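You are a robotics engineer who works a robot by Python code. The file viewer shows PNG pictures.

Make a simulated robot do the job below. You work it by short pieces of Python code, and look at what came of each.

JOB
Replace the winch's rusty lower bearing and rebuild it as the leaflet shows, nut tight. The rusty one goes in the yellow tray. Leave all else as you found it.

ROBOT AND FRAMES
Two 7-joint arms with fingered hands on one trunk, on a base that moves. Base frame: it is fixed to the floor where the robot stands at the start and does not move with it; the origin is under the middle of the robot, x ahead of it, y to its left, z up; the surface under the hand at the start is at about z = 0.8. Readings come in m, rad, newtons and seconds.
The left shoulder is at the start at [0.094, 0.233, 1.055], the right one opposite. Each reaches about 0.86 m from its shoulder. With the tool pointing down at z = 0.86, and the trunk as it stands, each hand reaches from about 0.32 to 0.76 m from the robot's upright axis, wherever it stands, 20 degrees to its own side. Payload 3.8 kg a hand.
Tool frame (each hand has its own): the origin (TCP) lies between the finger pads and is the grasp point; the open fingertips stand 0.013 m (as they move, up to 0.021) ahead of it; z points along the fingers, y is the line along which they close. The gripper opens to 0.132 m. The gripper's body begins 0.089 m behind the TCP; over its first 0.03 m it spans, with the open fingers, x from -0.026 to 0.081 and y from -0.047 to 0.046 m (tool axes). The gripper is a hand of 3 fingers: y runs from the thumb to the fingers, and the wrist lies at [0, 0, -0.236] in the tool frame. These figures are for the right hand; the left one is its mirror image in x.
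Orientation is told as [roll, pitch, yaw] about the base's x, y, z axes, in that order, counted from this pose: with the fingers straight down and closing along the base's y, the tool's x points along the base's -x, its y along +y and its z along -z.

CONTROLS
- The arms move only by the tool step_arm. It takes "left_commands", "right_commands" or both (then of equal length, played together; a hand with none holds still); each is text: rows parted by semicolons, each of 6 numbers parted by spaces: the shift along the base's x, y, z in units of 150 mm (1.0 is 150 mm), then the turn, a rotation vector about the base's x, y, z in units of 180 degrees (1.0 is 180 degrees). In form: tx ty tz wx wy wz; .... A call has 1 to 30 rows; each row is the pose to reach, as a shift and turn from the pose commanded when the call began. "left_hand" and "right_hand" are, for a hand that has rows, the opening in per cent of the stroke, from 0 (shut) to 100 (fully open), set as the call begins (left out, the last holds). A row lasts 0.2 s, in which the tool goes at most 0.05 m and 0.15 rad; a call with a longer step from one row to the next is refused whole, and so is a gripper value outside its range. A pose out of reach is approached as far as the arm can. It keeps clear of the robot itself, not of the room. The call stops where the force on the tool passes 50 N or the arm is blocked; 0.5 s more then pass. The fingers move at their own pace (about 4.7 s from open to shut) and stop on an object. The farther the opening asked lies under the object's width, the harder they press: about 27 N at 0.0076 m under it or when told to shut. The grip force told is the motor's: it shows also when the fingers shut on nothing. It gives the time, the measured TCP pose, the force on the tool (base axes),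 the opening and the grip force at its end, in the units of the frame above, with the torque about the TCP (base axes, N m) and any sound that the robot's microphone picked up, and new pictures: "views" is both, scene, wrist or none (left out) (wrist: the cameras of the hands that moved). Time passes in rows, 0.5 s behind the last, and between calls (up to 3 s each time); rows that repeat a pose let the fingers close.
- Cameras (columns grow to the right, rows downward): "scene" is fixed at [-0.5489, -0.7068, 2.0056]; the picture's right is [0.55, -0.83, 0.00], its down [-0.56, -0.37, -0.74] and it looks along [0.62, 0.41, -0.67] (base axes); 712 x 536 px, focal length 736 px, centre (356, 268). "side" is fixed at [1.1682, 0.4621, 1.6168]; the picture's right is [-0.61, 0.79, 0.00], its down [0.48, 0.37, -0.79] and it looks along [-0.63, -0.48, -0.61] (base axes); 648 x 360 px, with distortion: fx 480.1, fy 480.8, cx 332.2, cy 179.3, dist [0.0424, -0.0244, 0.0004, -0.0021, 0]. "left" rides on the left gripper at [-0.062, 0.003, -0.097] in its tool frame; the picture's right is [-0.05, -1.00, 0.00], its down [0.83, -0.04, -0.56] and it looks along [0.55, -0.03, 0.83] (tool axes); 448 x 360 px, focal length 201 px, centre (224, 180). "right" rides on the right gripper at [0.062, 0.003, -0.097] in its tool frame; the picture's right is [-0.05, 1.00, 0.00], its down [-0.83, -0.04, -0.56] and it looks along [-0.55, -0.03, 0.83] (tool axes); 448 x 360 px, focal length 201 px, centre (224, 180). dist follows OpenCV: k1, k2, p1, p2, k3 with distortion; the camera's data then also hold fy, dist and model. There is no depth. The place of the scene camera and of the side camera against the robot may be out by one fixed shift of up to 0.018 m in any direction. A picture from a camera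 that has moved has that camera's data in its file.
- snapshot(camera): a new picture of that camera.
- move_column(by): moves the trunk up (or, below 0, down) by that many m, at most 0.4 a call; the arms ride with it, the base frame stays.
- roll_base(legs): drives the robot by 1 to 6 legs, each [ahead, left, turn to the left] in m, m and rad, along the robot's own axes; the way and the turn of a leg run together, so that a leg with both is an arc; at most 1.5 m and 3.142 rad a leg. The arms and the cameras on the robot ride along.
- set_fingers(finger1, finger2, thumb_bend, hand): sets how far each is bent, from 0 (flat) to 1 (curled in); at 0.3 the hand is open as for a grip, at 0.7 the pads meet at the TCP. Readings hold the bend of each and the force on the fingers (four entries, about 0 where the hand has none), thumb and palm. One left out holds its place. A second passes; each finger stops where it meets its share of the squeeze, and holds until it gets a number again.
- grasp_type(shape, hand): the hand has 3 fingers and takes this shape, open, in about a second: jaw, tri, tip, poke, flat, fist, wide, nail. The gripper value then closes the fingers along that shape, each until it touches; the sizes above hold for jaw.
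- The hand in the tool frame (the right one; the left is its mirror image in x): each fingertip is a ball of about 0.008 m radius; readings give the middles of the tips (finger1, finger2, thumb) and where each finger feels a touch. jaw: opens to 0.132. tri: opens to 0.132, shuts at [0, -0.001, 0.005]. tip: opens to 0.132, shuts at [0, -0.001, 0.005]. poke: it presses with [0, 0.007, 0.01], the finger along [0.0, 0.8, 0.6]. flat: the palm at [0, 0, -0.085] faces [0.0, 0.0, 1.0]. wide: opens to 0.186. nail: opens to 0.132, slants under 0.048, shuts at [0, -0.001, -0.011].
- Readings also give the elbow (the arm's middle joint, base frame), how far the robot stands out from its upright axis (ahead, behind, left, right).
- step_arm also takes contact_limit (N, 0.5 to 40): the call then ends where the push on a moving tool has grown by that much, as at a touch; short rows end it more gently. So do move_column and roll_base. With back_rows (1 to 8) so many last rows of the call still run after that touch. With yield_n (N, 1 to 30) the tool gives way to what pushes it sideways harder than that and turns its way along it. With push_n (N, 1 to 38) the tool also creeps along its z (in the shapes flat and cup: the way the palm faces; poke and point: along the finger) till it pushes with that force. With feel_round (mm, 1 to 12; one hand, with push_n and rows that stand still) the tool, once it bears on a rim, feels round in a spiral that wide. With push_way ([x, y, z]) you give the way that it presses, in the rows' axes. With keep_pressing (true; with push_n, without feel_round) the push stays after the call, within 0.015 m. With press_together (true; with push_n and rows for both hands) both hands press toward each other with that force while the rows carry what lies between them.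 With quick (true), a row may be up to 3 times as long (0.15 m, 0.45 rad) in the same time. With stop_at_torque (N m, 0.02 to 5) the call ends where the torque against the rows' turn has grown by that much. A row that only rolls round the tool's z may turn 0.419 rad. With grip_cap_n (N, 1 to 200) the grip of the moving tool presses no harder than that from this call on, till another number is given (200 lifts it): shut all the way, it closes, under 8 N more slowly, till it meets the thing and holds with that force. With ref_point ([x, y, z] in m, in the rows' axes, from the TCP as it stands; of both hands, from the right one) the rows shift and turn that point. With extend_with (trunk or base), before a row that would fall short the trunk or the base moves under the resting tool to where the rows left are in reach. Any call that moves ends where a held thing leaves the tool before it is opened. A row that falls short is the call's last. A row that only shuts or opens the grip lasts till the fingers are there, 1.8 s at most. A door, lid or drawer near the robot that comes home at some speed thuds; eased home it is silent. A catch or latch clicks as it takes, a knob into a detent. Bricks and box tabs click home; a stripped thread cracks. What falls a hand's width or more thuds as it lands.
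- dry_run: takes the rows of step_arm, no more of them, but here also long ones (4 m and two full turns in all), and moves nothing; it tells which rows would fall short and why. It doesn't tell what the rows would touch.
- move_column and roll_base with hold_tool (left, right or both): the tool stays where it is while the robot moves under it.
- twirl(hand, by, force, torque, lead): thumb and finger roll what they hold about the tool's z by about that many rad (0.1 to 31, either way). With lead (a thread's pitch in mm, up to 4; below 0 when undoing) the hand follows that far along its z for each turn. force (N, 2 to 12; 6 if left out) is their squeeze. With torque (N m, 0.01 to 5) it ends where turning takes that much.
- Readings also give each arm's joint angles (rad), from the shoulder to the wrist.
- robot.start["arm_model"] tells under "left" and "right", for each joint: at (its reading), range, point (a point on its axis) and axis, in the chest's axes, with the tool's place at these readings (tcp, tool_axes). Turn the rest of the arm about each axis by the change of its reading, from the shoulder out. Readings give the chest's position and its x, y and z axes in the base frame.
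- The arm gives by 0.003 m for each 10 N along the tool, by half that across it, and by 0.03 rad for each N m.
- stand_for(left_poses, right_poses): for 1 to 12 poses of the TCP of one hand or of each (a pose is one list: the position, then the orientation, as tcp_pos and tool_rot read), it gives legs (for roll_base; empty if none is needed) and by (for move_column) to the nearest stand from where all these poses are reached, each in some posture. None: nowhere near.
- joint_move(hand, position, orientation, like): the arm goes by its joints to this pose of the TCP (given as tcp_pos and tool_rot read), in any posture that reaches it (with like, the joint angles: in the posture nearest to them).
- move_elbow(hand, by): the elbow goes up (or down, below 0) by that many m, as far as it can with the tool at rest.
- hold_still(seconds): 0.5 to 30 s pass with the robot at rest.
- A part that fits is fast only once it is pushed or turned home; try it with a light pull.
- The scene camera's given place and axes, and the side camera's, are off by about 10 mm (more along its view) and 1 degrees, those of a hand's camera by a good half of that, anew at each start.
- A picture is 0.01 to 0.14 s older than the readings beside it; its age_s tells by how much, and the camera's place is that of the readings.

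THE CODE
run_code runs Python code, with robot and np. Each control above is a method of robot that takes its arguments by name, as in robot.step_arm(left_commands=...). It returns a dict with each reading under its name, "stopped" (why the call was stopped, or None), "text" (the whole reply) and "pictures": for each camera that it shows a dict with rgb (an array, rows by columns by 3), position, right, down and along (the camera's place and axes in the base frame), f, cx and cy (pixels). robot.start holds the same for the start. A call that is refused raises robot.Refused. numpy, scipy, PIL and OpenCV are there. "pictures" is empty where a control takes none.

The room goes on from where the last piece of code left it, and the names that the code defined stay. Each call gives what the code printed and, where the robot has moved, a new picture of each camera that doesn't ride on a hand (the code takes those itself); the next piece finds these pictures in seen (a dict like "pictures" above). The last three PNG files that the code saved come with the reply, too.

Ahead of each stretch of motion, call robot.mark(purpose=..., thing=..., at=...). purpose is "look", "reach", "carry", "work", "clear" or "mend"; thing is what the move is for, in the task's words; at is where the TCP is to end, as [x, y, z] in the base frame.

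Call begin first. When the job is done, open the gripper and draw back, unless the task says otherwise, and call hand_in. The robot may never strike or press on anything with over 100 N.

Request:
begin()

```text
The code runs in /workdir/runs/start0.
time: 0.0
left_tcp_pos: [0.4398, 0.0084, 1.0159]
left_tool_rot: [0.0, 0.0, 0.002]
left_contact_force: [-0.4, 0.2, -0.7]
left_moment: [0.03, -0.02, -0.01]
left_width: 0.1321
left_grip_force: 0.1
left_shape: jaw
left_bend: [0.3, 0.3, 0.3]
left_finger forces: [0.1, 0.0, 0.0, 0.0, 0.0, 0.1]
left_fingertips: [[-0.012, 0.0743, 0.0057], [0.0119, 0.0741, 0.0046], [-0.0006, -0.0748, 0.0043]]
left_joint angles: [2.173, 0.696, -0.89, 1.689, -1.332, 2.004, -0.009]
left_elbow: [0.4061, 0.2719, 1.123]
right_tcp_pos: [0.3213, -0.2979, 1.1127]
right_tool_rot: [0.001, 0.0, 0.0]
right_contact_force: [0.1, -0.7, 0.1]
right_moment: [-0.05, -0.01, -0.01]
right_width: 0.1315
right_grip_force: 0.0
right_shape: jaw
right_bend: [0.3, 0.3, 0.3]
right_finger forces: [0.0, 0.0, 0.0, 0.0, 0.0, 0.0]
right_fingertips: [[0.0121, 0.0732, 0.0053], [-0.0119, 0.0743, 0.0053], [-0.0001, -0.0749, 0.004]]
right_joint angles: [0.639, 2.215, 0.602, 1.927, 2.436, -1.894, -0.723]
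right_elbow: [0.1247, -0.4924, 1.2331]
trunk travel left (down, up): [-0.348, 0.134]
robot x, y, heading: [-0.0013, 0.0018, 0.001]
stands out: [0.527, 0.28, 0.342, 0.57]
chest position: [0.0476, -0.0007, 1.0469]
chest axes: [[0.8723, 0.0, -0.4889], [0.0, 1.0, 0.0], [0.4889, 0.0, 0.8723]]
at 0 s; pictures: scene, side
```

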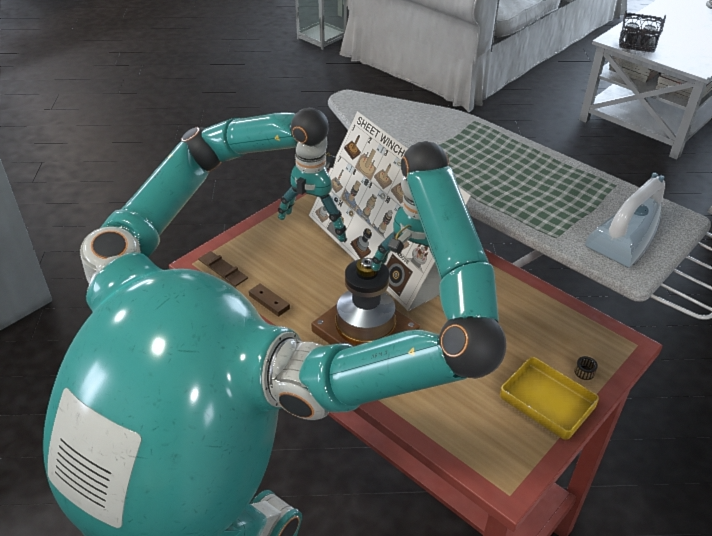

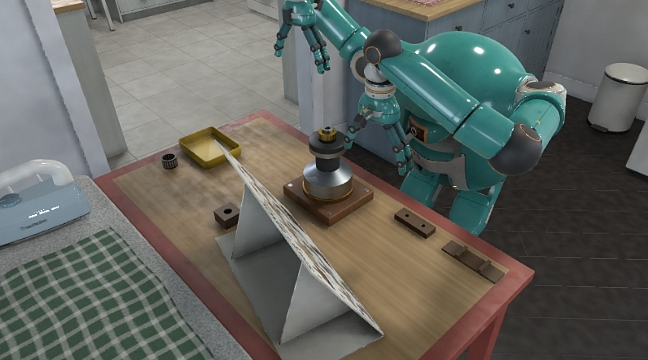

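```python
from PIL import Image
import cv2, os
print(robot.start.keys())
def save(p,name,scale=2,crop=None):
    im=Image.fromarray(p['rgb'])
    if crop: im=im.crop(crop)
    im=im.resize((int(im.width*scale),int(im.height*scale)),Image.LANCZOS)
    im.save(name)
P={}
for c in ['scene','side','left','right']:
    r=robot.snapshot(camera=c)
    P[c]=r['pictures'][c]
    print(c,{k:v for k,v in P[c].items() if k!='rgb'})
save(P['left'],'l.png',2.5);save(P['right'],'r.png',2.5);save(P['scene'],'s.png',4,(280,90,520,380))
print(robot.start['arm_model'])
```

```text
dict_keys(['stopped', 'text', 'time', 'left_tcp_pos', 'left_tool_rot', 'left_contact_force', 'left_moment', 'left_width', 'left_grip_force', 'left_shape', 'left_bend', 'left_finger forces', 'left_fingertips', 'left_joint angles', 'left_elbow', 'right_tcp_pos', 'right_tool_rot', 'right_contact_force', 'right_moment', 'right_width', 'right_grip_force', 'right_shape', 'right_bend', 'right_finger forces', 'right_fingertips', 'right_joint angles', 'right_elbow', 'trunk travel left (down, up)', 'robot x, y, heading', 'stands out', 'chest position', 'chest axes', 'pictures', 'arm_model'])
scene {'position': array([-0.5489, -0.7068,  2.0056]), 'right': array([ 0.5522, -0.8337,  0.    ]), 'down': array([-0.5607, -0.3714, -0.7401]), 'along': array([ 0.617 ,  0.4087, -0.6725]), 'f': 736.3, 'cx': 356.0, 'cy': 268.0, 'age_s': 0.074}
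side {'position': array([1.1682, 0.4621, 1.6168]), 'right': array([-0.6095,  0.7928,  0.    ]), 'down': array([ 0.4838,  0.3719, -0.7923]), 'along': array([-0.6281, -0.4829, -0.6102]), 'f': 480.1, 'cx': 332.2, 'cy': 179.3, 'fy': 480.8, 'dist': array([ 0.0424, -0.0244,  0.0004, -0.0021,  0.    ]), 'model': 'radial', 'age_s': 0.068}
left {'position': array([0.5013, 0.0125, 1.1138]), 'right': array([ 0.0526, -0.9986, -0.0018]), 'down': array([-0.8302, -0.0447,  0.5556]), 'along': array([-0.5548, -0.0276, -0.8315]), 'f': 201.0, 'cx': 224.0, 'cy': 180.0, 'age_s': 0.039}
right {'position': array([ 0.2593, -0.2958,  1.2099]), 'right': array([5.320e-02, 9.985e-01, 7.000e-04]), 'down': array([ 0.8305, -0.0447,  0.5551]), 'along': array([ 0.5544, -0.029 , -0.8318]), 'f': 201.0, 'cx': 224.0, 'cy': 180.0, 'age_s': 0.049}
{'left': {'at': [2.17293, 0.69586, -0.89012, 1.68913, -1.33221, 2.00434, -0.00855], 'range': [[-1.15192, 2.96706], [-0.40143, 2.56563], [-2.56563, 2.56563], [0.03491, 2.51327], [-2.86234, 2.86234], [-2.00713, 2.00713], [-3.00197, 3.00197]], 'point': [[0.02, 0.1739, 0.0], [0.0368, 0.2335, 0.0305], [0.1104, 0.2542, 0.0898], [0.2787, 0.2762, 0.2414], [0.2818, 0.1929, 0.2963], [0.2416, 0.0093, 0.3712], [0.2685, 0.0093, 0.3232]], 'axis': [[0.0, -0.9553, -0.2955], [-0.5664, -0.2435, 0.7873], [-0.7604, -0.214, -0.6132], [0.6402, -0.4061, -0.6521], [0.1985, 0.9075, -0.3703], [0.8724, 0.0086, 0.4888], [-0.4888, 0.0001, 0.8724]], 'slides': [False, False, False, False, False, False, False], 'tcp': [0.3571, 0.0093, 0.165], 'tool_axes': [[-0.8724, 0.0, -0.4888], [0.0, 1.0, -0.0001], [0.4888, -0.0001, -0.8724]]}, 'right': {'at': [0.63862, 2.21482, 0.60231, 1.92684, 2.437, -1.89316, -0.72257], 'range': [[-1.15192, 2.96706], [-0.40143, 2.56563], [-2.56563, 2.56563], [0.03491, 2.51327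], [-2.86234, 2.86234], [-2.00713, 2.00713], [-3.00197, 3.00197]], 'point': [[0.02, -0.1739, 0.0], [0.0322, -0.2417, 0.0038], [0.0127, -0.321, 0.0558], [-0.0225, -0.4924, 0.2013], [0.0128, -0.4427, 0.2802], [0.0922, -0.2988, 0.3982], [0.1191, -0.2988, 0.3502]], 'axis': [[0.0, -0.9553, 0.2955], [-0.803, -0.1761, -0.5694], [-0.201, -0.8193, 0.5369], [-0.9173, 0.3498, 0.1904], [0.3923, 0.7113, 0.5832], [0.6544, -0.6614, 0.3665], [0.4888, 0.0002, -0.8724]], 'slides': [False, False, False, False, False, False, False], 'tcp': [0.2078, -0.2987, 0.192], 'tool_axes': [[-0.8724, 0.0001, -0.4888], [-0.0001, 1.0, 0.0002], [0.4888, 0.0002, -0.8724]]}}
at 0 s; pictures: l.png, r.png, s.png
```

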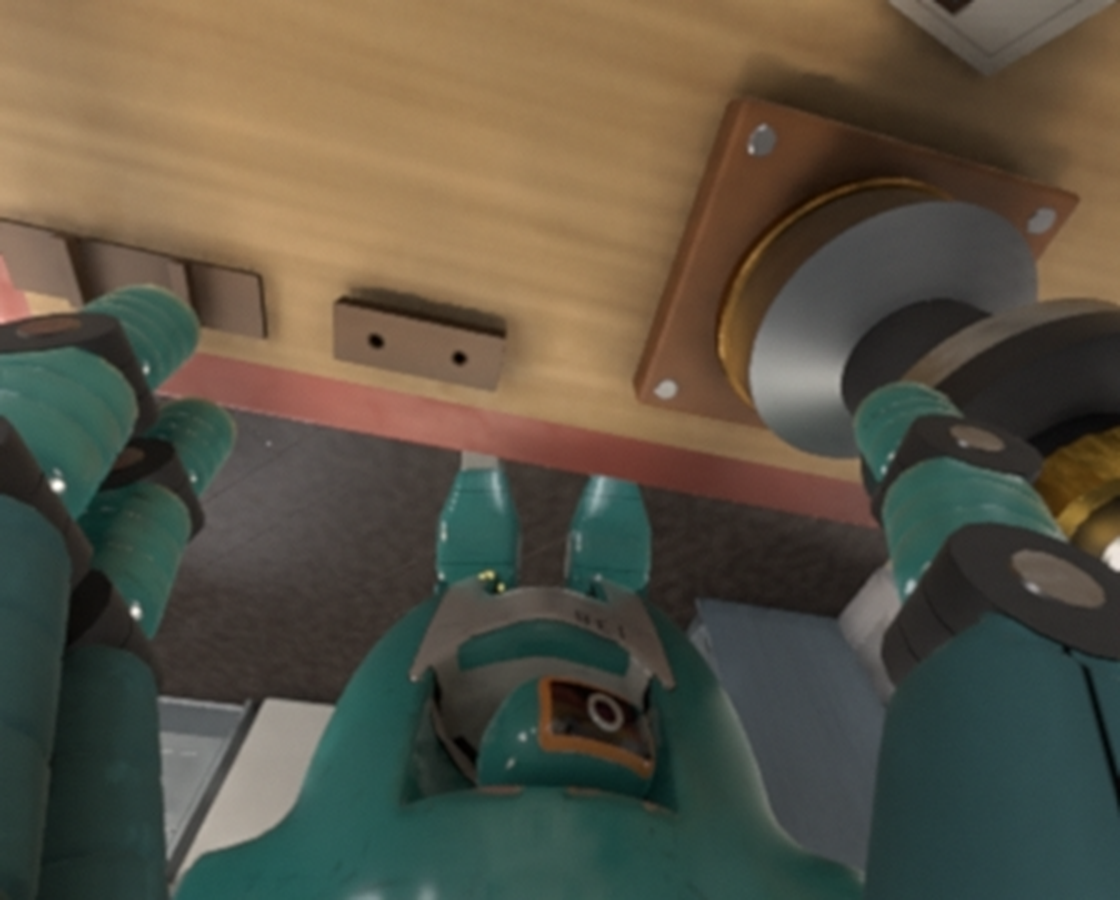

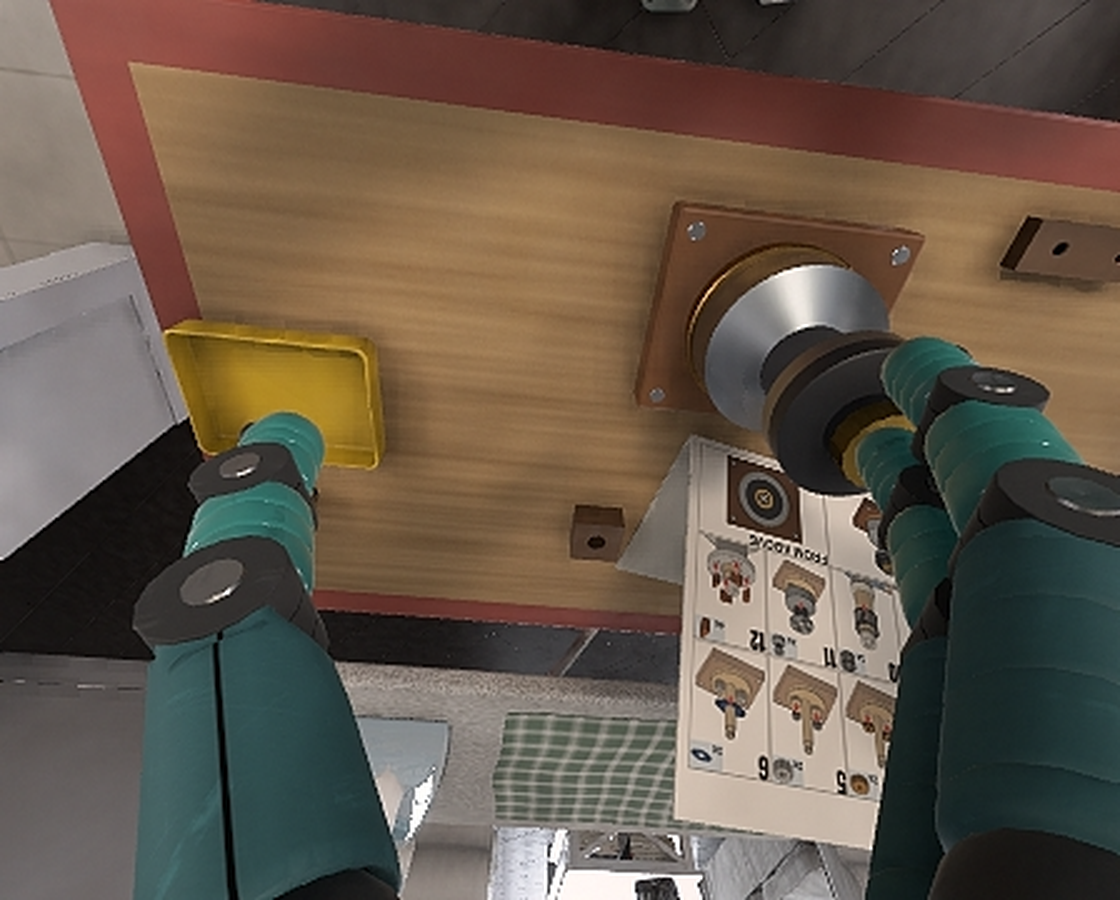

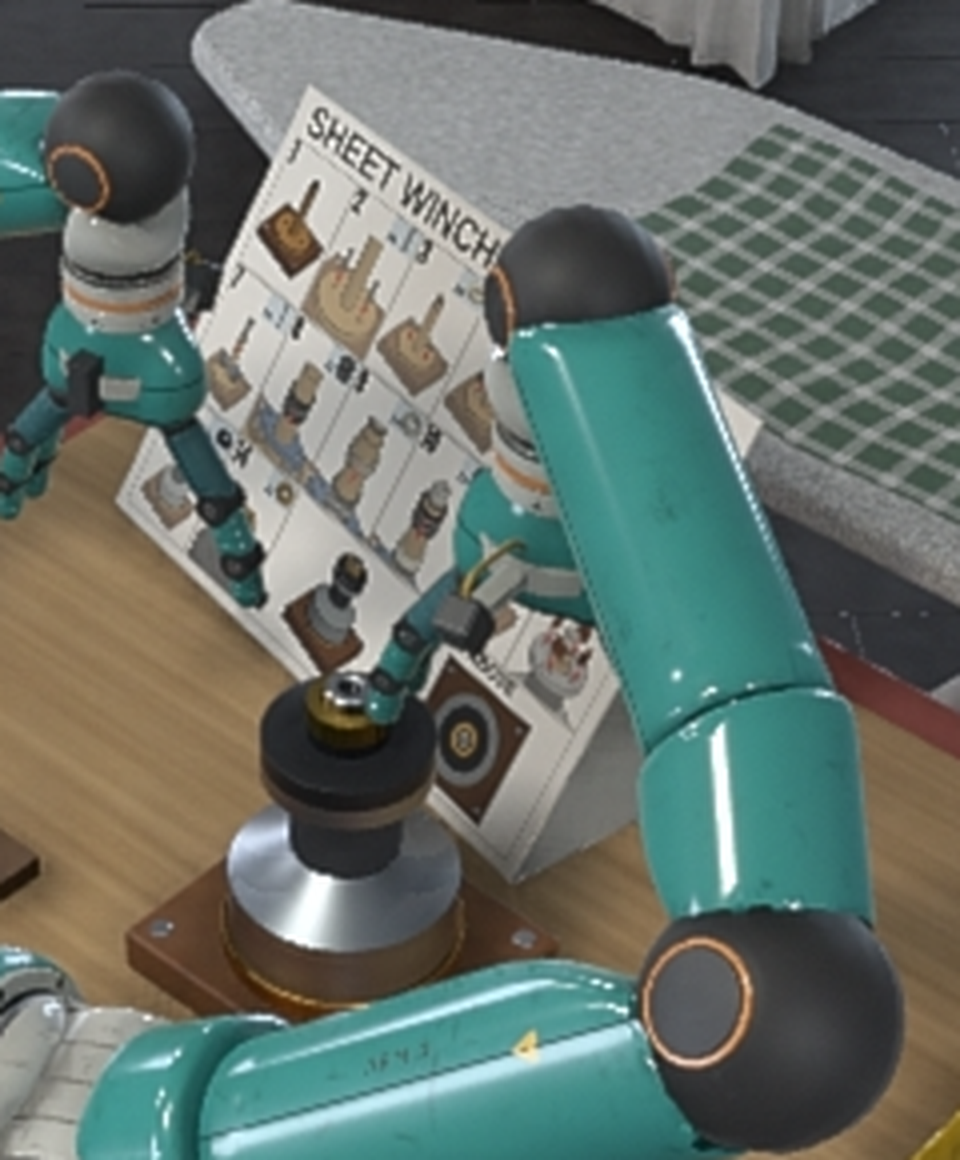

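```python
save(P['side'],'a.png',4,(140,90,400,260));save(P['side'],'b.png',4,(270,150,530,360));
im=Image.fromarray(P['right']['rgb']).crop((250,160,380,350)).rotate(180).resize((130*6,190*6),Image.LANCZOS);im.save('c.png')
```

```text
at 0 s; pictures: a.png, b.png, c.png
```

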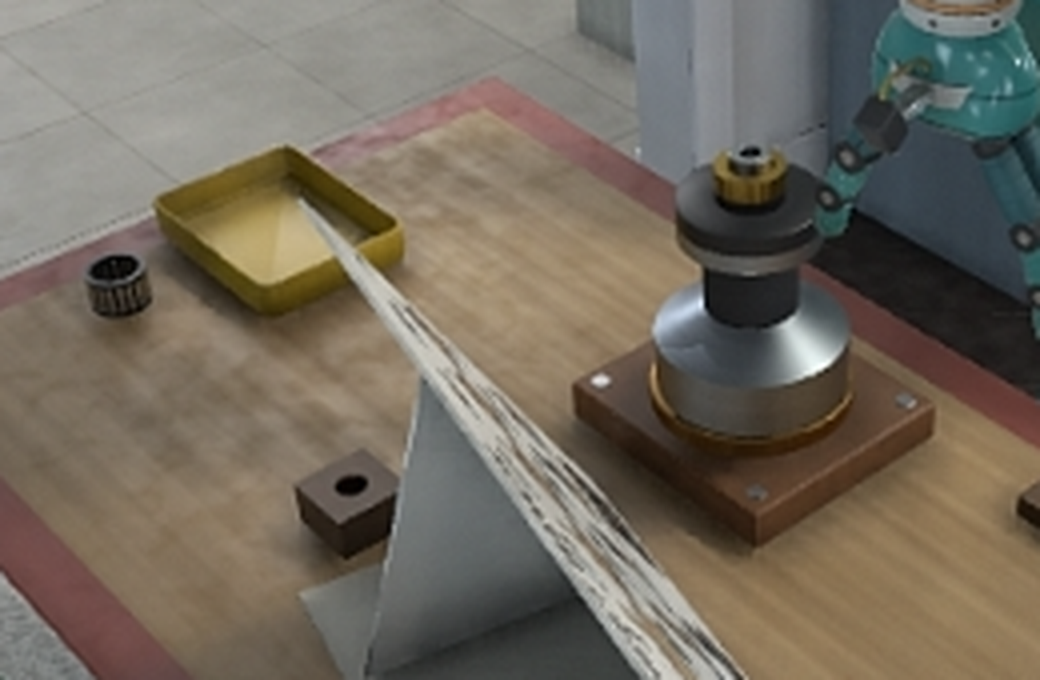

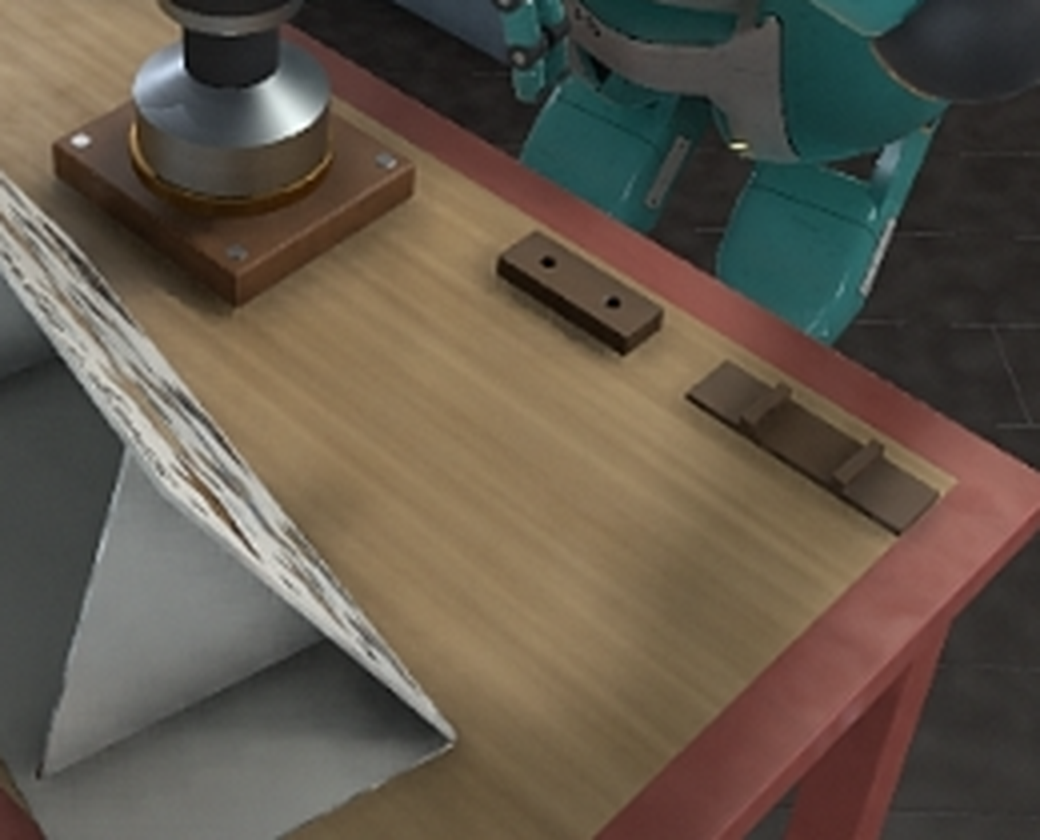

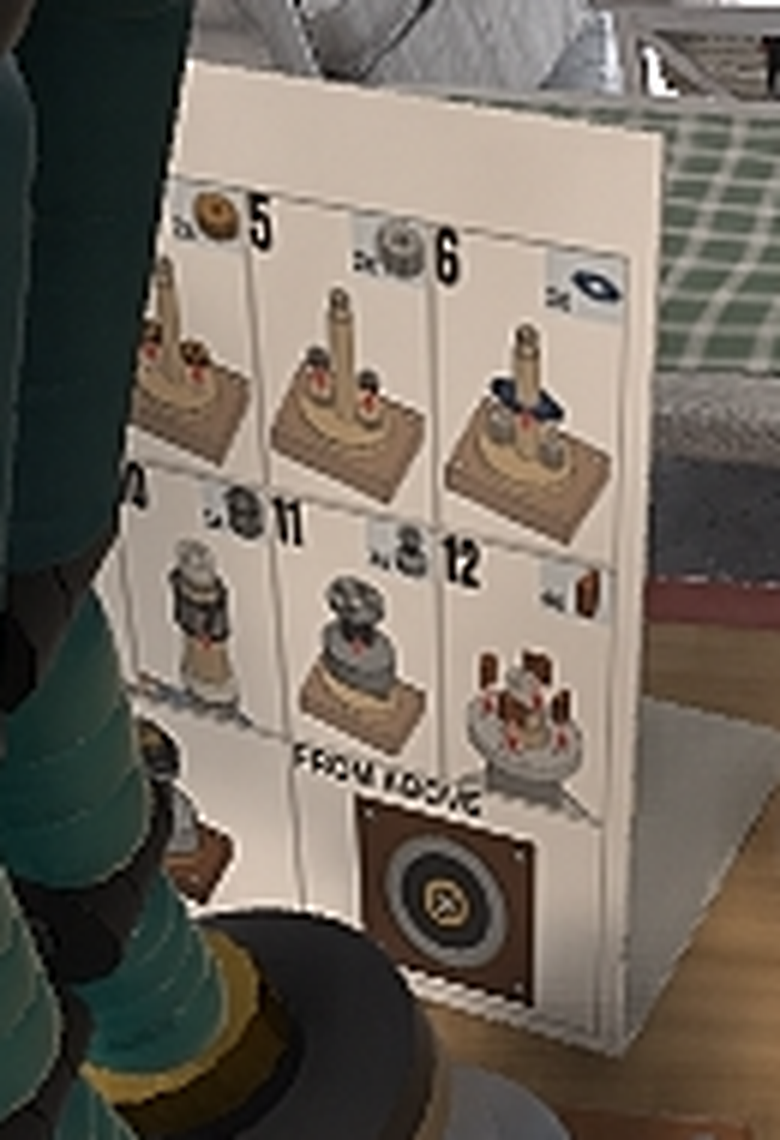

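```python
from scipy.spatial.transform import Rotation as Rot
def ray(p,u,v):
    if 'dist' in p:
        K=np.array([[p['f'],0,p['cx']],[0,p['fy'],p['cy']],[0,0,1]])
        x,y=cv2.undistortPoints(np.array([[[u,v]]],float),K,np.array(p['dist']))[0,0]
    else:
        x=(u-p['cx'])/p['f'];y=(v-p['cy'])/p['f']
    d=np.array(p['along'])+x*np.array(p['right'])+y*np.array(p['down'])
    return np.array(p['position']),d/np.linalg.norm(d)
def onz(p,u,v,z):
    o,d=ray(p,u,v);return o+d*(z-o[2])/d[2]
def tri(obs):
    A=np.zeros((3,3));b=np.zeros(3);rs=[ray(*o) for o in obs]
    for o,d in rs:
        M=np.eye(3)-np.outer(d,d);A+=M;b+=M@o
    X=np.linalg.solve(A,b)
    return X.round(4),[round(float(np.linalg.norm(np.cross(X-o,d))),4) for o,d in rs]
def proj(p,X):
    X=np.atleast_2d(X)-p['position']
    c=np.stack([X@p['right'],X@p['down'],X@p['along']],1)
    if 'dist' in p:
        K=np.array([[p['f'],0,p['cx']],[0,p['fy'],p['cy']],[0,0,1]])
        return cv2.projectPoints(c,np.zeros(3),np.zeros(3),K,np.array(p['dist']))[0][:,0]
    return np.stack([p['cx']+p['f']*c[:,0]/c[:,2],p['cy']+p['f']*c[:,1]/c[:,2]],1)
S,D,L,R=P['scene'],P['side'],P['left'],P['right']
s=lambda u,v:(S,280+u/4,90+v/4)
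d=lambda u,v:(D,140+u/4,90+v/4)
d2=lambda u,v:(D,270+u/4,150+v/4)
l=lambda u,v:(L,u/2.5,v/2.5)
r=lambda u,v:(R,u/2.5,v/2.5)
print('bolt near-left',tri([s(162,929),d(906,401),l(666,389),r(900,255)]),tri([l(666,389),r(900,255)]))
print('bolt far-right',tri([s(524,938),d(600,381),l(1042,220),r(656,395)]),tri([l(1042,220),r(656,395)]))
print('bolt far-left',tri([d(756,493),l(762,140)]))
print('spindle top',tri([s(349,685),d(750,152)]))
print('hole',tri([d(351,485),r(596,542)]))
print('hole1',tri([d2(548,262),l(459,358),r(1060,248)]))
print('leaf bottom right',tri([s(515,882),l(988,75),r(692,436)]))
print('leaf top right',tri([s(762,420),d(300,200),r(676,818)]))
print('leaf top left',tri([s(309,86),d2(165,492)]))
print('leaf bottom left',tri([s(116,500),d2(455,740)]))
print('bearing top',tri([(S,587,362),d(116,268)]))
for uv in [(165,330),(372,340),(380,465)]: print(onz(R,uv[0]/2.5,uv[1]/2.5,0.825))
for uv in [(532,357),(599,396),(568,434),(501,388)]: print(onz(S,*uv,0.825))
for uv in [(661,346),(519,530),(170,265)]: print(onz(S,*uv,0.8))
```

```text
bolt near-left (array([ 0.3509, -0.05  ,  0.8342]), [0.027, 0.007, 0.0158, 0.0083]) (array([ 0.3589, -0.0585,  0.8312]), [0.0038, 0.0038])
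bolt far-right (array([ 0.4558, -0.2177,  0.8407]), [0.0279, 0.0054, 0.0175, 0.009]) (array([ 0.4644, -0.2288,  0.8359]), [0.0067, 0.0067])
bolt far-left (array([ 0.4949, -0.0708,  0.8559]), [0.0049, 0.0049])
spindle top (array([ 0.3951, -0.127 ,  1.0195]), [0.0153, 0.0153])
hole (array([ 0.6223, -0.2786,  0.8372]), [0.0005, 0.0005])
hole1 (array([0.3627, 0.0697, 0.8209]), [0.0074, 0.008, 0.003])
leaf bottom right (array([ 0.5126, -0.1766,  0.8142]), [0.0253, 0.0183, 0.0096])
leaf top right (array([ 0.6444, -0.231 ,  1.0716]), [0.0197, 0.0118, 0.0095])
leaf top left (array([0.7977, 0.1605, 1.073 ]), [0.0176, 0.0176])
leaf bottom left (array([0.658 , 0.2183, 0.8129]), [0.0181, 0.0181])
bearing top (array([ 0.5605, -0.5636,  0.8369]), [0.0142, 0.0142])
[ 0.38465438 -0.61620019  0.825     ]
[ 0.40166137 -0.45434233  0.825     ]
[ 0.5236787  -0.47893556  0.825     ]
[ 0.50659975 -0.45188007  0.825     ]
[ 0.4852345  -0.60513515  0.825     ]
[ 0.36477188 -0.58735088  0.825     ]
[ 0.3953841  -0.43292223  0.825     ]
[ 0.71359901 -0.6682521   0.8       ]
[ 0.14639894 -0.58830609  0.8       ]
[0.31510182 0.41116169 0.8       ]
at 0 s; pictures: none, as the robot has not moved
```

```python
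from PIL import ImageDraw
R0=np.diag([-1.,1,-1])
def toolR(rot): return Rot.from_euler('xyz',rot).as_matrix()@R0
LOG=[]
def snap(c,n=4):
    ims=[]
    for i in range(n):
        rr=robot.snapshot(camera=c);p=dict(rr['pictures'][c]);ims.append(p['rgb'].astype(float))
    p['rgb']=np.clip(np.mean(ims,0),0,255).round().astype(np.uint8);p['cam']=c
    p['st']={k:v for k,v in rr.items() if k not in('pictures','text')}
    LOG.append(p);p['id']=len(LOG)-1
    return p
def zoom(p,box,sc,name=None,pts=None,gamma=1.0,tick=10,lines=None):
    a=(255*(p['rgb']/255.)**gamma).astype(np.uint8)
    box=[int(b) for b in box]
    im=Image.fromarray(a).crop(box);im=im.resize((int(im.width*sc),int(im.height*sc)),Image.BICUBIC)
    dr=ImageDraw.Draw(im)
    for u in range((box[0]//tick+1)*tick,box[2],tick):
        x=(u-box[0])*sc;dr.line([x,0,x,8],fill='yellow');dr.text((x+2,8),str(u),fill='yellow')
    for v in range((box[1]//tick+1)*tick,box[3],tick):
        y=(v-box[1])*sc;dr.line([0,y,8,y],fill='yellow');dr.text((10,y-5),str(v),fill='yellow')
    if pts is not None:
        for u,v in pts:
            x=(u-box[0])*sc;y=(v-box[1])*sc;dr.line([x-5,y,x+5,y],fill='red');dr.line([x,y-5,x,y+5],fill='red')
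    if lines is not None:
        for ln in lines:
            for u,v in ln:
                x=(u-box[0])*sc;y=(v-box[1])*sc;dr.ellipse([x-.8,y-.8,x+.8,y+.8],fill=(255,0,255))
    if name: im.save(name)
    return im
def tips(st,h):
    return np.array(st[h+'_tcp_pos'])+np.array(st[h+'_fingertips'])@toolR(st[h+'_tool_rot']).T
S0,D0,L0,Rr0=[snap(c,6) for c in ['scene','side','left','right']]
print(S0['st'].keys())
st=robot.start
T=np.vstack([tips(st,'left'),tips(st,'right')])
zoom(S0,(265,190,425,350),7,'a.png',proj(S0,T),0.8)
zoom(D0,(265,35,425,230),6,'b.png',proj(D0,T),0.8)
zoom(Rr0,(230,60,448,240),5,'c.png',proj(Rr0,T[3:]),0.8)
```

```text
dict_keys(['stopped', 'taken'])
at 0 s; pictures: a.png, b.png, c.png
```

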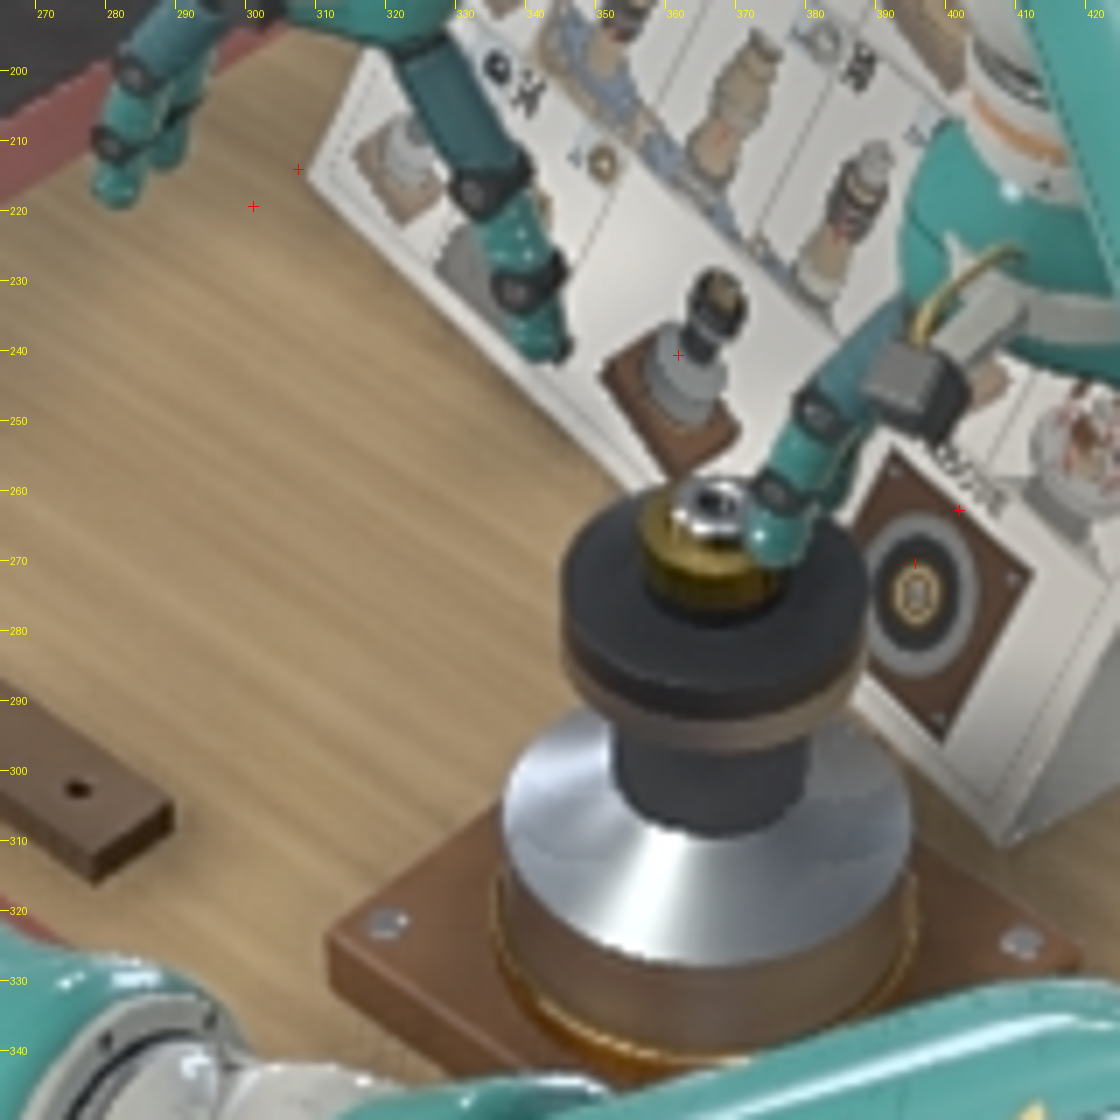

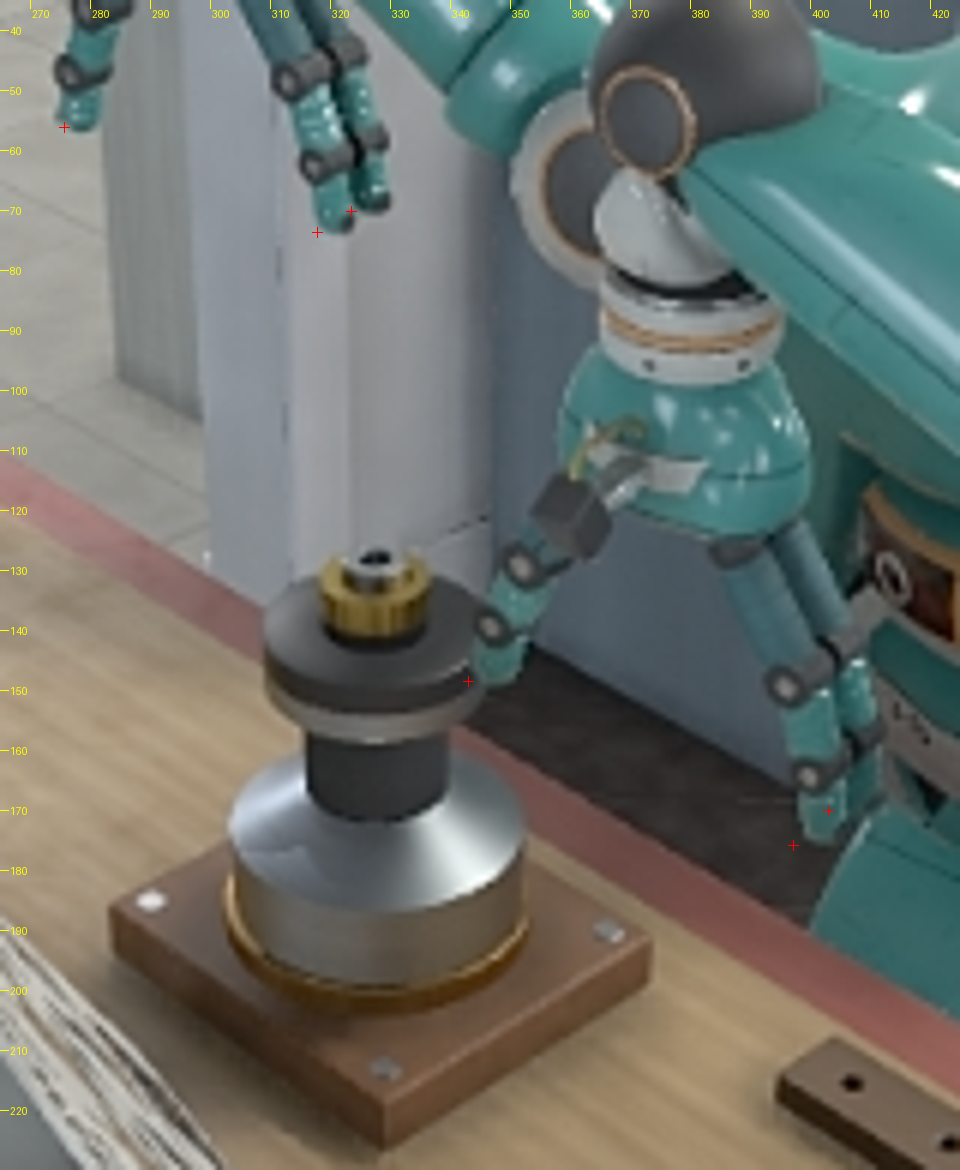

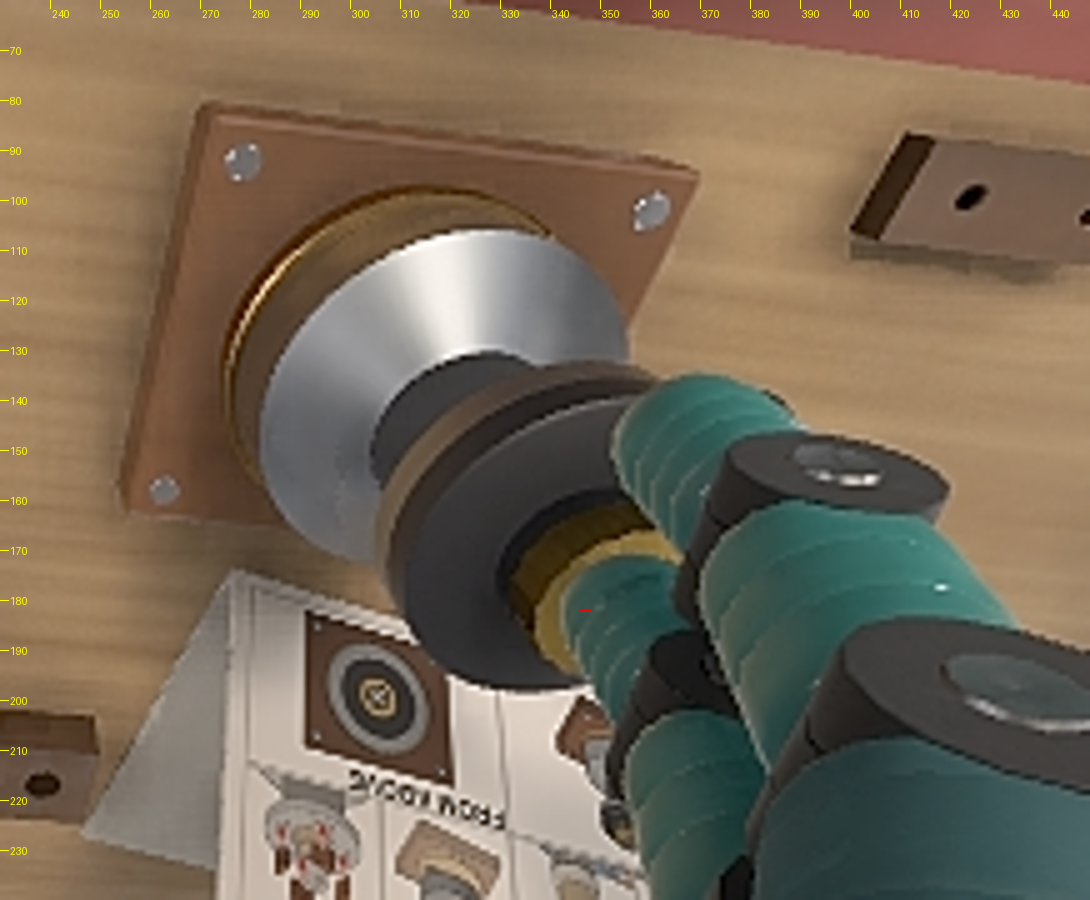

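```python
from scipy.optimize import least_squares
CAL={c:np.zeros(6) for c in ['scene','side','left','right']}
def cor(p,cal=None):
    c=(cal or CAL)[p['cam']];M=np.stack([p['right'],p['down'],p['along']],1)
    U,_,Vt=np.linalg.svd(M);M=U@Vt
    q=dict(p);q['position']=np.array(p['position'])+M@c[:3]
    M2=M@Rot.from_rotvec(c[3:]).as_matrix();q['right'],q['down'],q['along']=M2.T
    return q
OBS=[];KN={}
def ob(p,name,u,v,sig=0.5): OBS.append((p,name,u,v,sig))
def obz(p,box,sc,dct,sig=0.5):
    for k,(u,v) in dct.items(): ob(p,k,box[0]+u/sc,box[1]+v/sc,sig)
for i,t in enumerate(T): KN['t0_%d'%i]=t
obz(S0,(265,190),7,{'t0_0':(163,143),'t0_1':(116,183),'t0_2':(543,335),'t0_3':(776,537)},0.8)
obz(S0,(265,190),7,{'bNL':(388,921),'bFR':(1022,941),'h1':(78,789),'top':(716,503),'lBR':(1003,848),'lBL':(305,178)})
obz(D0,(265,35),6,{'t0_0':(821,822),'t0_1':(858,790),'t0_2':(497,664),'t0_3':(372,193),'t0_4':(335,215),'t0_5':(80,115)},0.8)
obz(D0,(265,35),6,{'bNL':(609,931),'bFR':(150,901),'bFL':(385,1068),'h1':(852,1083),'h2':(950,1142),'top':(375,558)})
obz(Rr0,(230,60),5,{'bNL':(651,210),'bFR':(164,490),'bNR':(243,161),'h1':(970,197),'h3':(42,785),'lBR':(233,570)})
obz(L0,(0,0),2.5,{'bNL':(666,389),'bFR':(1042,220),'bFL':(762,140),'h1':(459,358),'h2':(376,341),'lBR':(988,75)},0.7)
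obz(D0,(140,90),4,{'h3':(351,485),'lTR':(299,199)},0.7)
obz(D0,(270,150),4,{'lBL':(455,740),'lTL':(165,492)},1.0)
obz(S0,(280,90),4,{'lTR':(762,420),'lTL':(309,86)},0.7)
obz(Rr0,(0,0),2.5,{'lTR':(676,818),'iNR':(130,63)},0.7)
obz(D0,(140,90),4,{'iNR':(483,108)},1.0)
ob(S0,'iNR',510,496,1.0)
PT={}
def BA(verbose=True):
    names=sorted({o[1] for o in OBS if o[1] not in KN})
    names=[n for n in names if sum(o[1]==n for o in OBS)>1]
    for n in names:
        if n not in PT: PT[n]=tri([(cor(o[0]),o[2],o[3]) for o in OBS if o[1]==n])[0]
    cams=list(CAL)
    obs=[o for o in OBS if o[1] in KN or o[1] in names]
    ids=sorted({o[0]['id'] for o in obs});obs=sorted(obs,key=lambda o:o[0]['id'])
    grp={i:[o for o in obs if o[0]['id']==i] for i in ids}
    def un(x): return {c:x[6*i:6*i+6] for i,c in enumerate(cams)},{**KN,**{n:x[24+3*i:27+3*i] for i,n in enumerate(names)}}
    def f(x):
        cal,pt=un(x);res=[]
        for i in ids:
            g=grp[i];uv=proj(cor(LOG[i],cal),np.array([pt[o[1]] for o in g]))
            res.append(((uv-np.array([o[2:4] for o in g]))/np.array([[o[4]] for o in g])).ravel())
        for c in cams:
            sp,sr=(0.015,0.017) if c in('scene','side') else (0.004,0.008)
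            res.append(cal[c]/np.array([sp]*3+[sr]*3))
        b=[pt[k] for k in ['bNL','bNR','bFR','bFL'] if k in pt]
        res.append(np.array([q[2]-b[0][2] for q in b[1:]])/0.0003)
        return np.concatenate(res)
    x0=np.concatenate([CAL[c] for c in cams]+[PT[n] for n in names])
    so=least_squares(f,x0,loss='soft_l1',f_scale=2,x_scale=0.01)
    cal,pt=un(so.x);CAL.update(cal);PT.update({n:pt[n] for n in names})
    e=f(so.x)
    if verbose:
        for c in cams: print(c,(CAL[c][:3]*1000).round(1),np.degrees(CAL[c][3:]).round(2))
        for n in names: print(n,PT[n].round(4))
        print('rms',np.sqrt(np.mean(e[:2*len(obs)]**2)),[(o[0]['id'],o[1],(e[2*i:2*i+2]*o[4]).round(1)) for i,o in enumerate(obs) if np.abs(e[2*i:2*i+2]).max()>2])
BA()
def circ(c,r,n=90): 
    a=np.linspace(0,2*np.pi,n,endpoint=False);return np.array(c)+np.stack([r*np.cos(a),r*np.sin(a),0*a],1)
def sph(p,c,r,n=40):
    d=c-p['position'];d/=np.linalg.norm(d);e=np.cross(d,[0.3,0.2,1]);e/=np.linalg.norm(e);g=np.cross(d,e)
    a=np.linspace(0,2*np.pi,n);return proj(p,c+r*(np.outer(np.cos(a),e)+np.outer(np.sin(a),g)))
zoom(Rr0,(60,110,420,230),3,'a.png',lines=[sph(cor(Rr0),t,0.008) for t in T[3:]],tick=20)
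zoom(L0,(20,100,420,230),3,'b.png',lines=[sph(cor(L0),t,0.008) for t in T[:3]],tick=20)
```

```text
scene [ 8.7 12.7  5.8] [ 0.26  1.19 -0.27]
side [-5.9  8.3  5.8] [ 0.1  -0.2   0.43]
left [ 4.8  1.9 14.8] [-0.27  0.13 -0.09]
right [-6.5  0.7 -0.8] [ 0.14 -0.46  0.15]
bFL [ 0.4856 -0.0858  0.8314]
bFR [ 0.4599 -0.234   0.8314]
bNL [ 0.3568 -0.0642  0.8314]
h1 [0.3628 0.0619 0.8153]
h2 [0.3714 0.1113 0.8167]
h3 [ 0.6277 -0.2887  0.8307]
iNR [ 0.2136 -0.5815  0.8009]
lBL [0.6759 0.1953 0.8045]
lBR [ 0.5172 -0.1952  0.804 ]
lTL [0.8129 0.1382 1.0649]
lTR [ 0.6552 -0.249   1.0665]
top [ 0.4065 -0.1486  1.0104]
rms 0.3154644847212609 []
at 0 s; pictures: a.png, b.png
```

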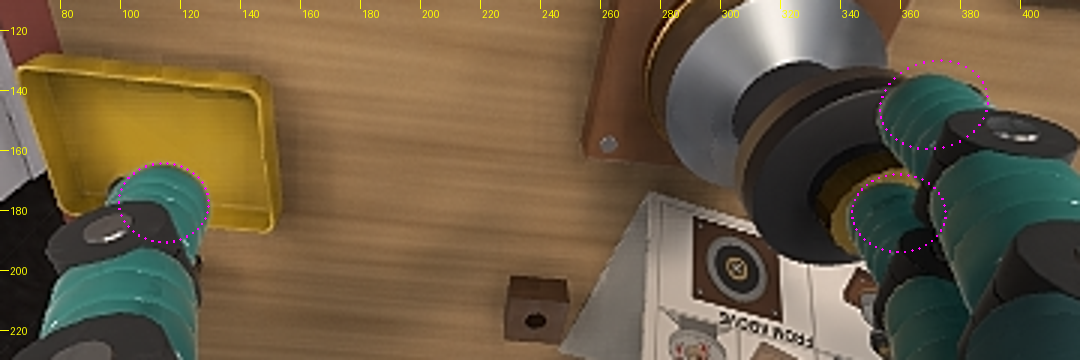

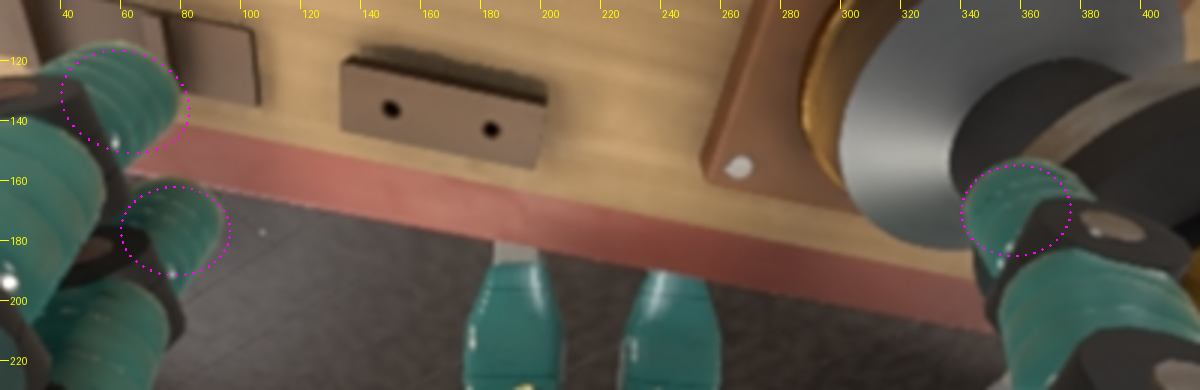

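```python
nomR=np.array([[0.012,0.074,0.005],[-0.012,0.074,0.005],[0,-0.075,0.004]])
for i in range(3):
    KN['t0_%d'%i]=np.array(st['left_tcp_pos'])+toolR(st['left_tool_rot'])@(nomR[i]*[-1,1,1])
    KN['t0_%d'%(i+3)]=np.array(st['right_tcp_pos'])+toolR(st['right_tool_rot'])@nomR[i]
obz(Rr0,(60,110),3,{'t0_5':(165,205),'t0_3':(933,117),'t0_4':(897,221)},2)
obz(L0,(20,100),3,{'t0_2':(1014,206),'t0_0':(118,96),'t0_1':(170,224)},2)
BA()
AX=(PT['bNL']+PT['bFR'])[:2]/2;print(AX)
def rings(p,lst,ax=None): 
    ax=AX if ax is None else ax
    return [proj(cor(p),circ([ax[0],ax[1],z],r)) for r,z in lst]
mod=[(0.011,1.010),(0.020,1.004),(0.020,0.988),(0.042,0.986),(0.042,0.974),(0.041,0.96),(0.027,0.905),(0.058,0.88),(0.060,0.838)]
zoom(S0,(320,245,420,350),10,'a.png',gamma=0.7,lines=rings(S0,mod))
zoom(D0,(285,115,375,210),11,'b.png',gamma=0.7,lines=rings(D0,mod))
zoom(Rr0,(260,90,390,210),8,'c.png',gamma=0.7,lines=rings(Rr0,mod))
```

```text
scene [7.2 8.7 6.5] [ 0.1   1.24 -0.25]
side [-6.1  9.2  8.3] [ 0.18 -0.18  0.41]
left [ 5.6  3.3 15.8] [-0.18  0.12 -0.11]
right [-6.3 -0.6 -1.2] [ 0.06 -0.5   0.11]
bFL [ 0.4844 -0.0863  0.8317]
bFR [ 0.4589 -0.2342  0.8317]
bNL [ 0.3559 -0.0647  0.8317]
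h1 [0.3619 0.0611 0.8155]
h2 [0.3703 0.1104 0.8167]
h3 [ 0.6266 -0.2888  0.8311]
iNR [ 0.2129 -0.5811  0.8016]
lBL [0.6746 0.1942 0.8042]
lBR [ 0.516  -0.1956  0.8045]
lTL [0.8118 0.1374 1.0642]
lTR [ 0.6545 -0.2488  1.0665]
top [ 0.406  -0.1486  1.0107]
rms 0.29491199242634114 []
[ 0.40737014 -0.14946792]
at 0 s; pictures: a.png, b.png, c.png
```

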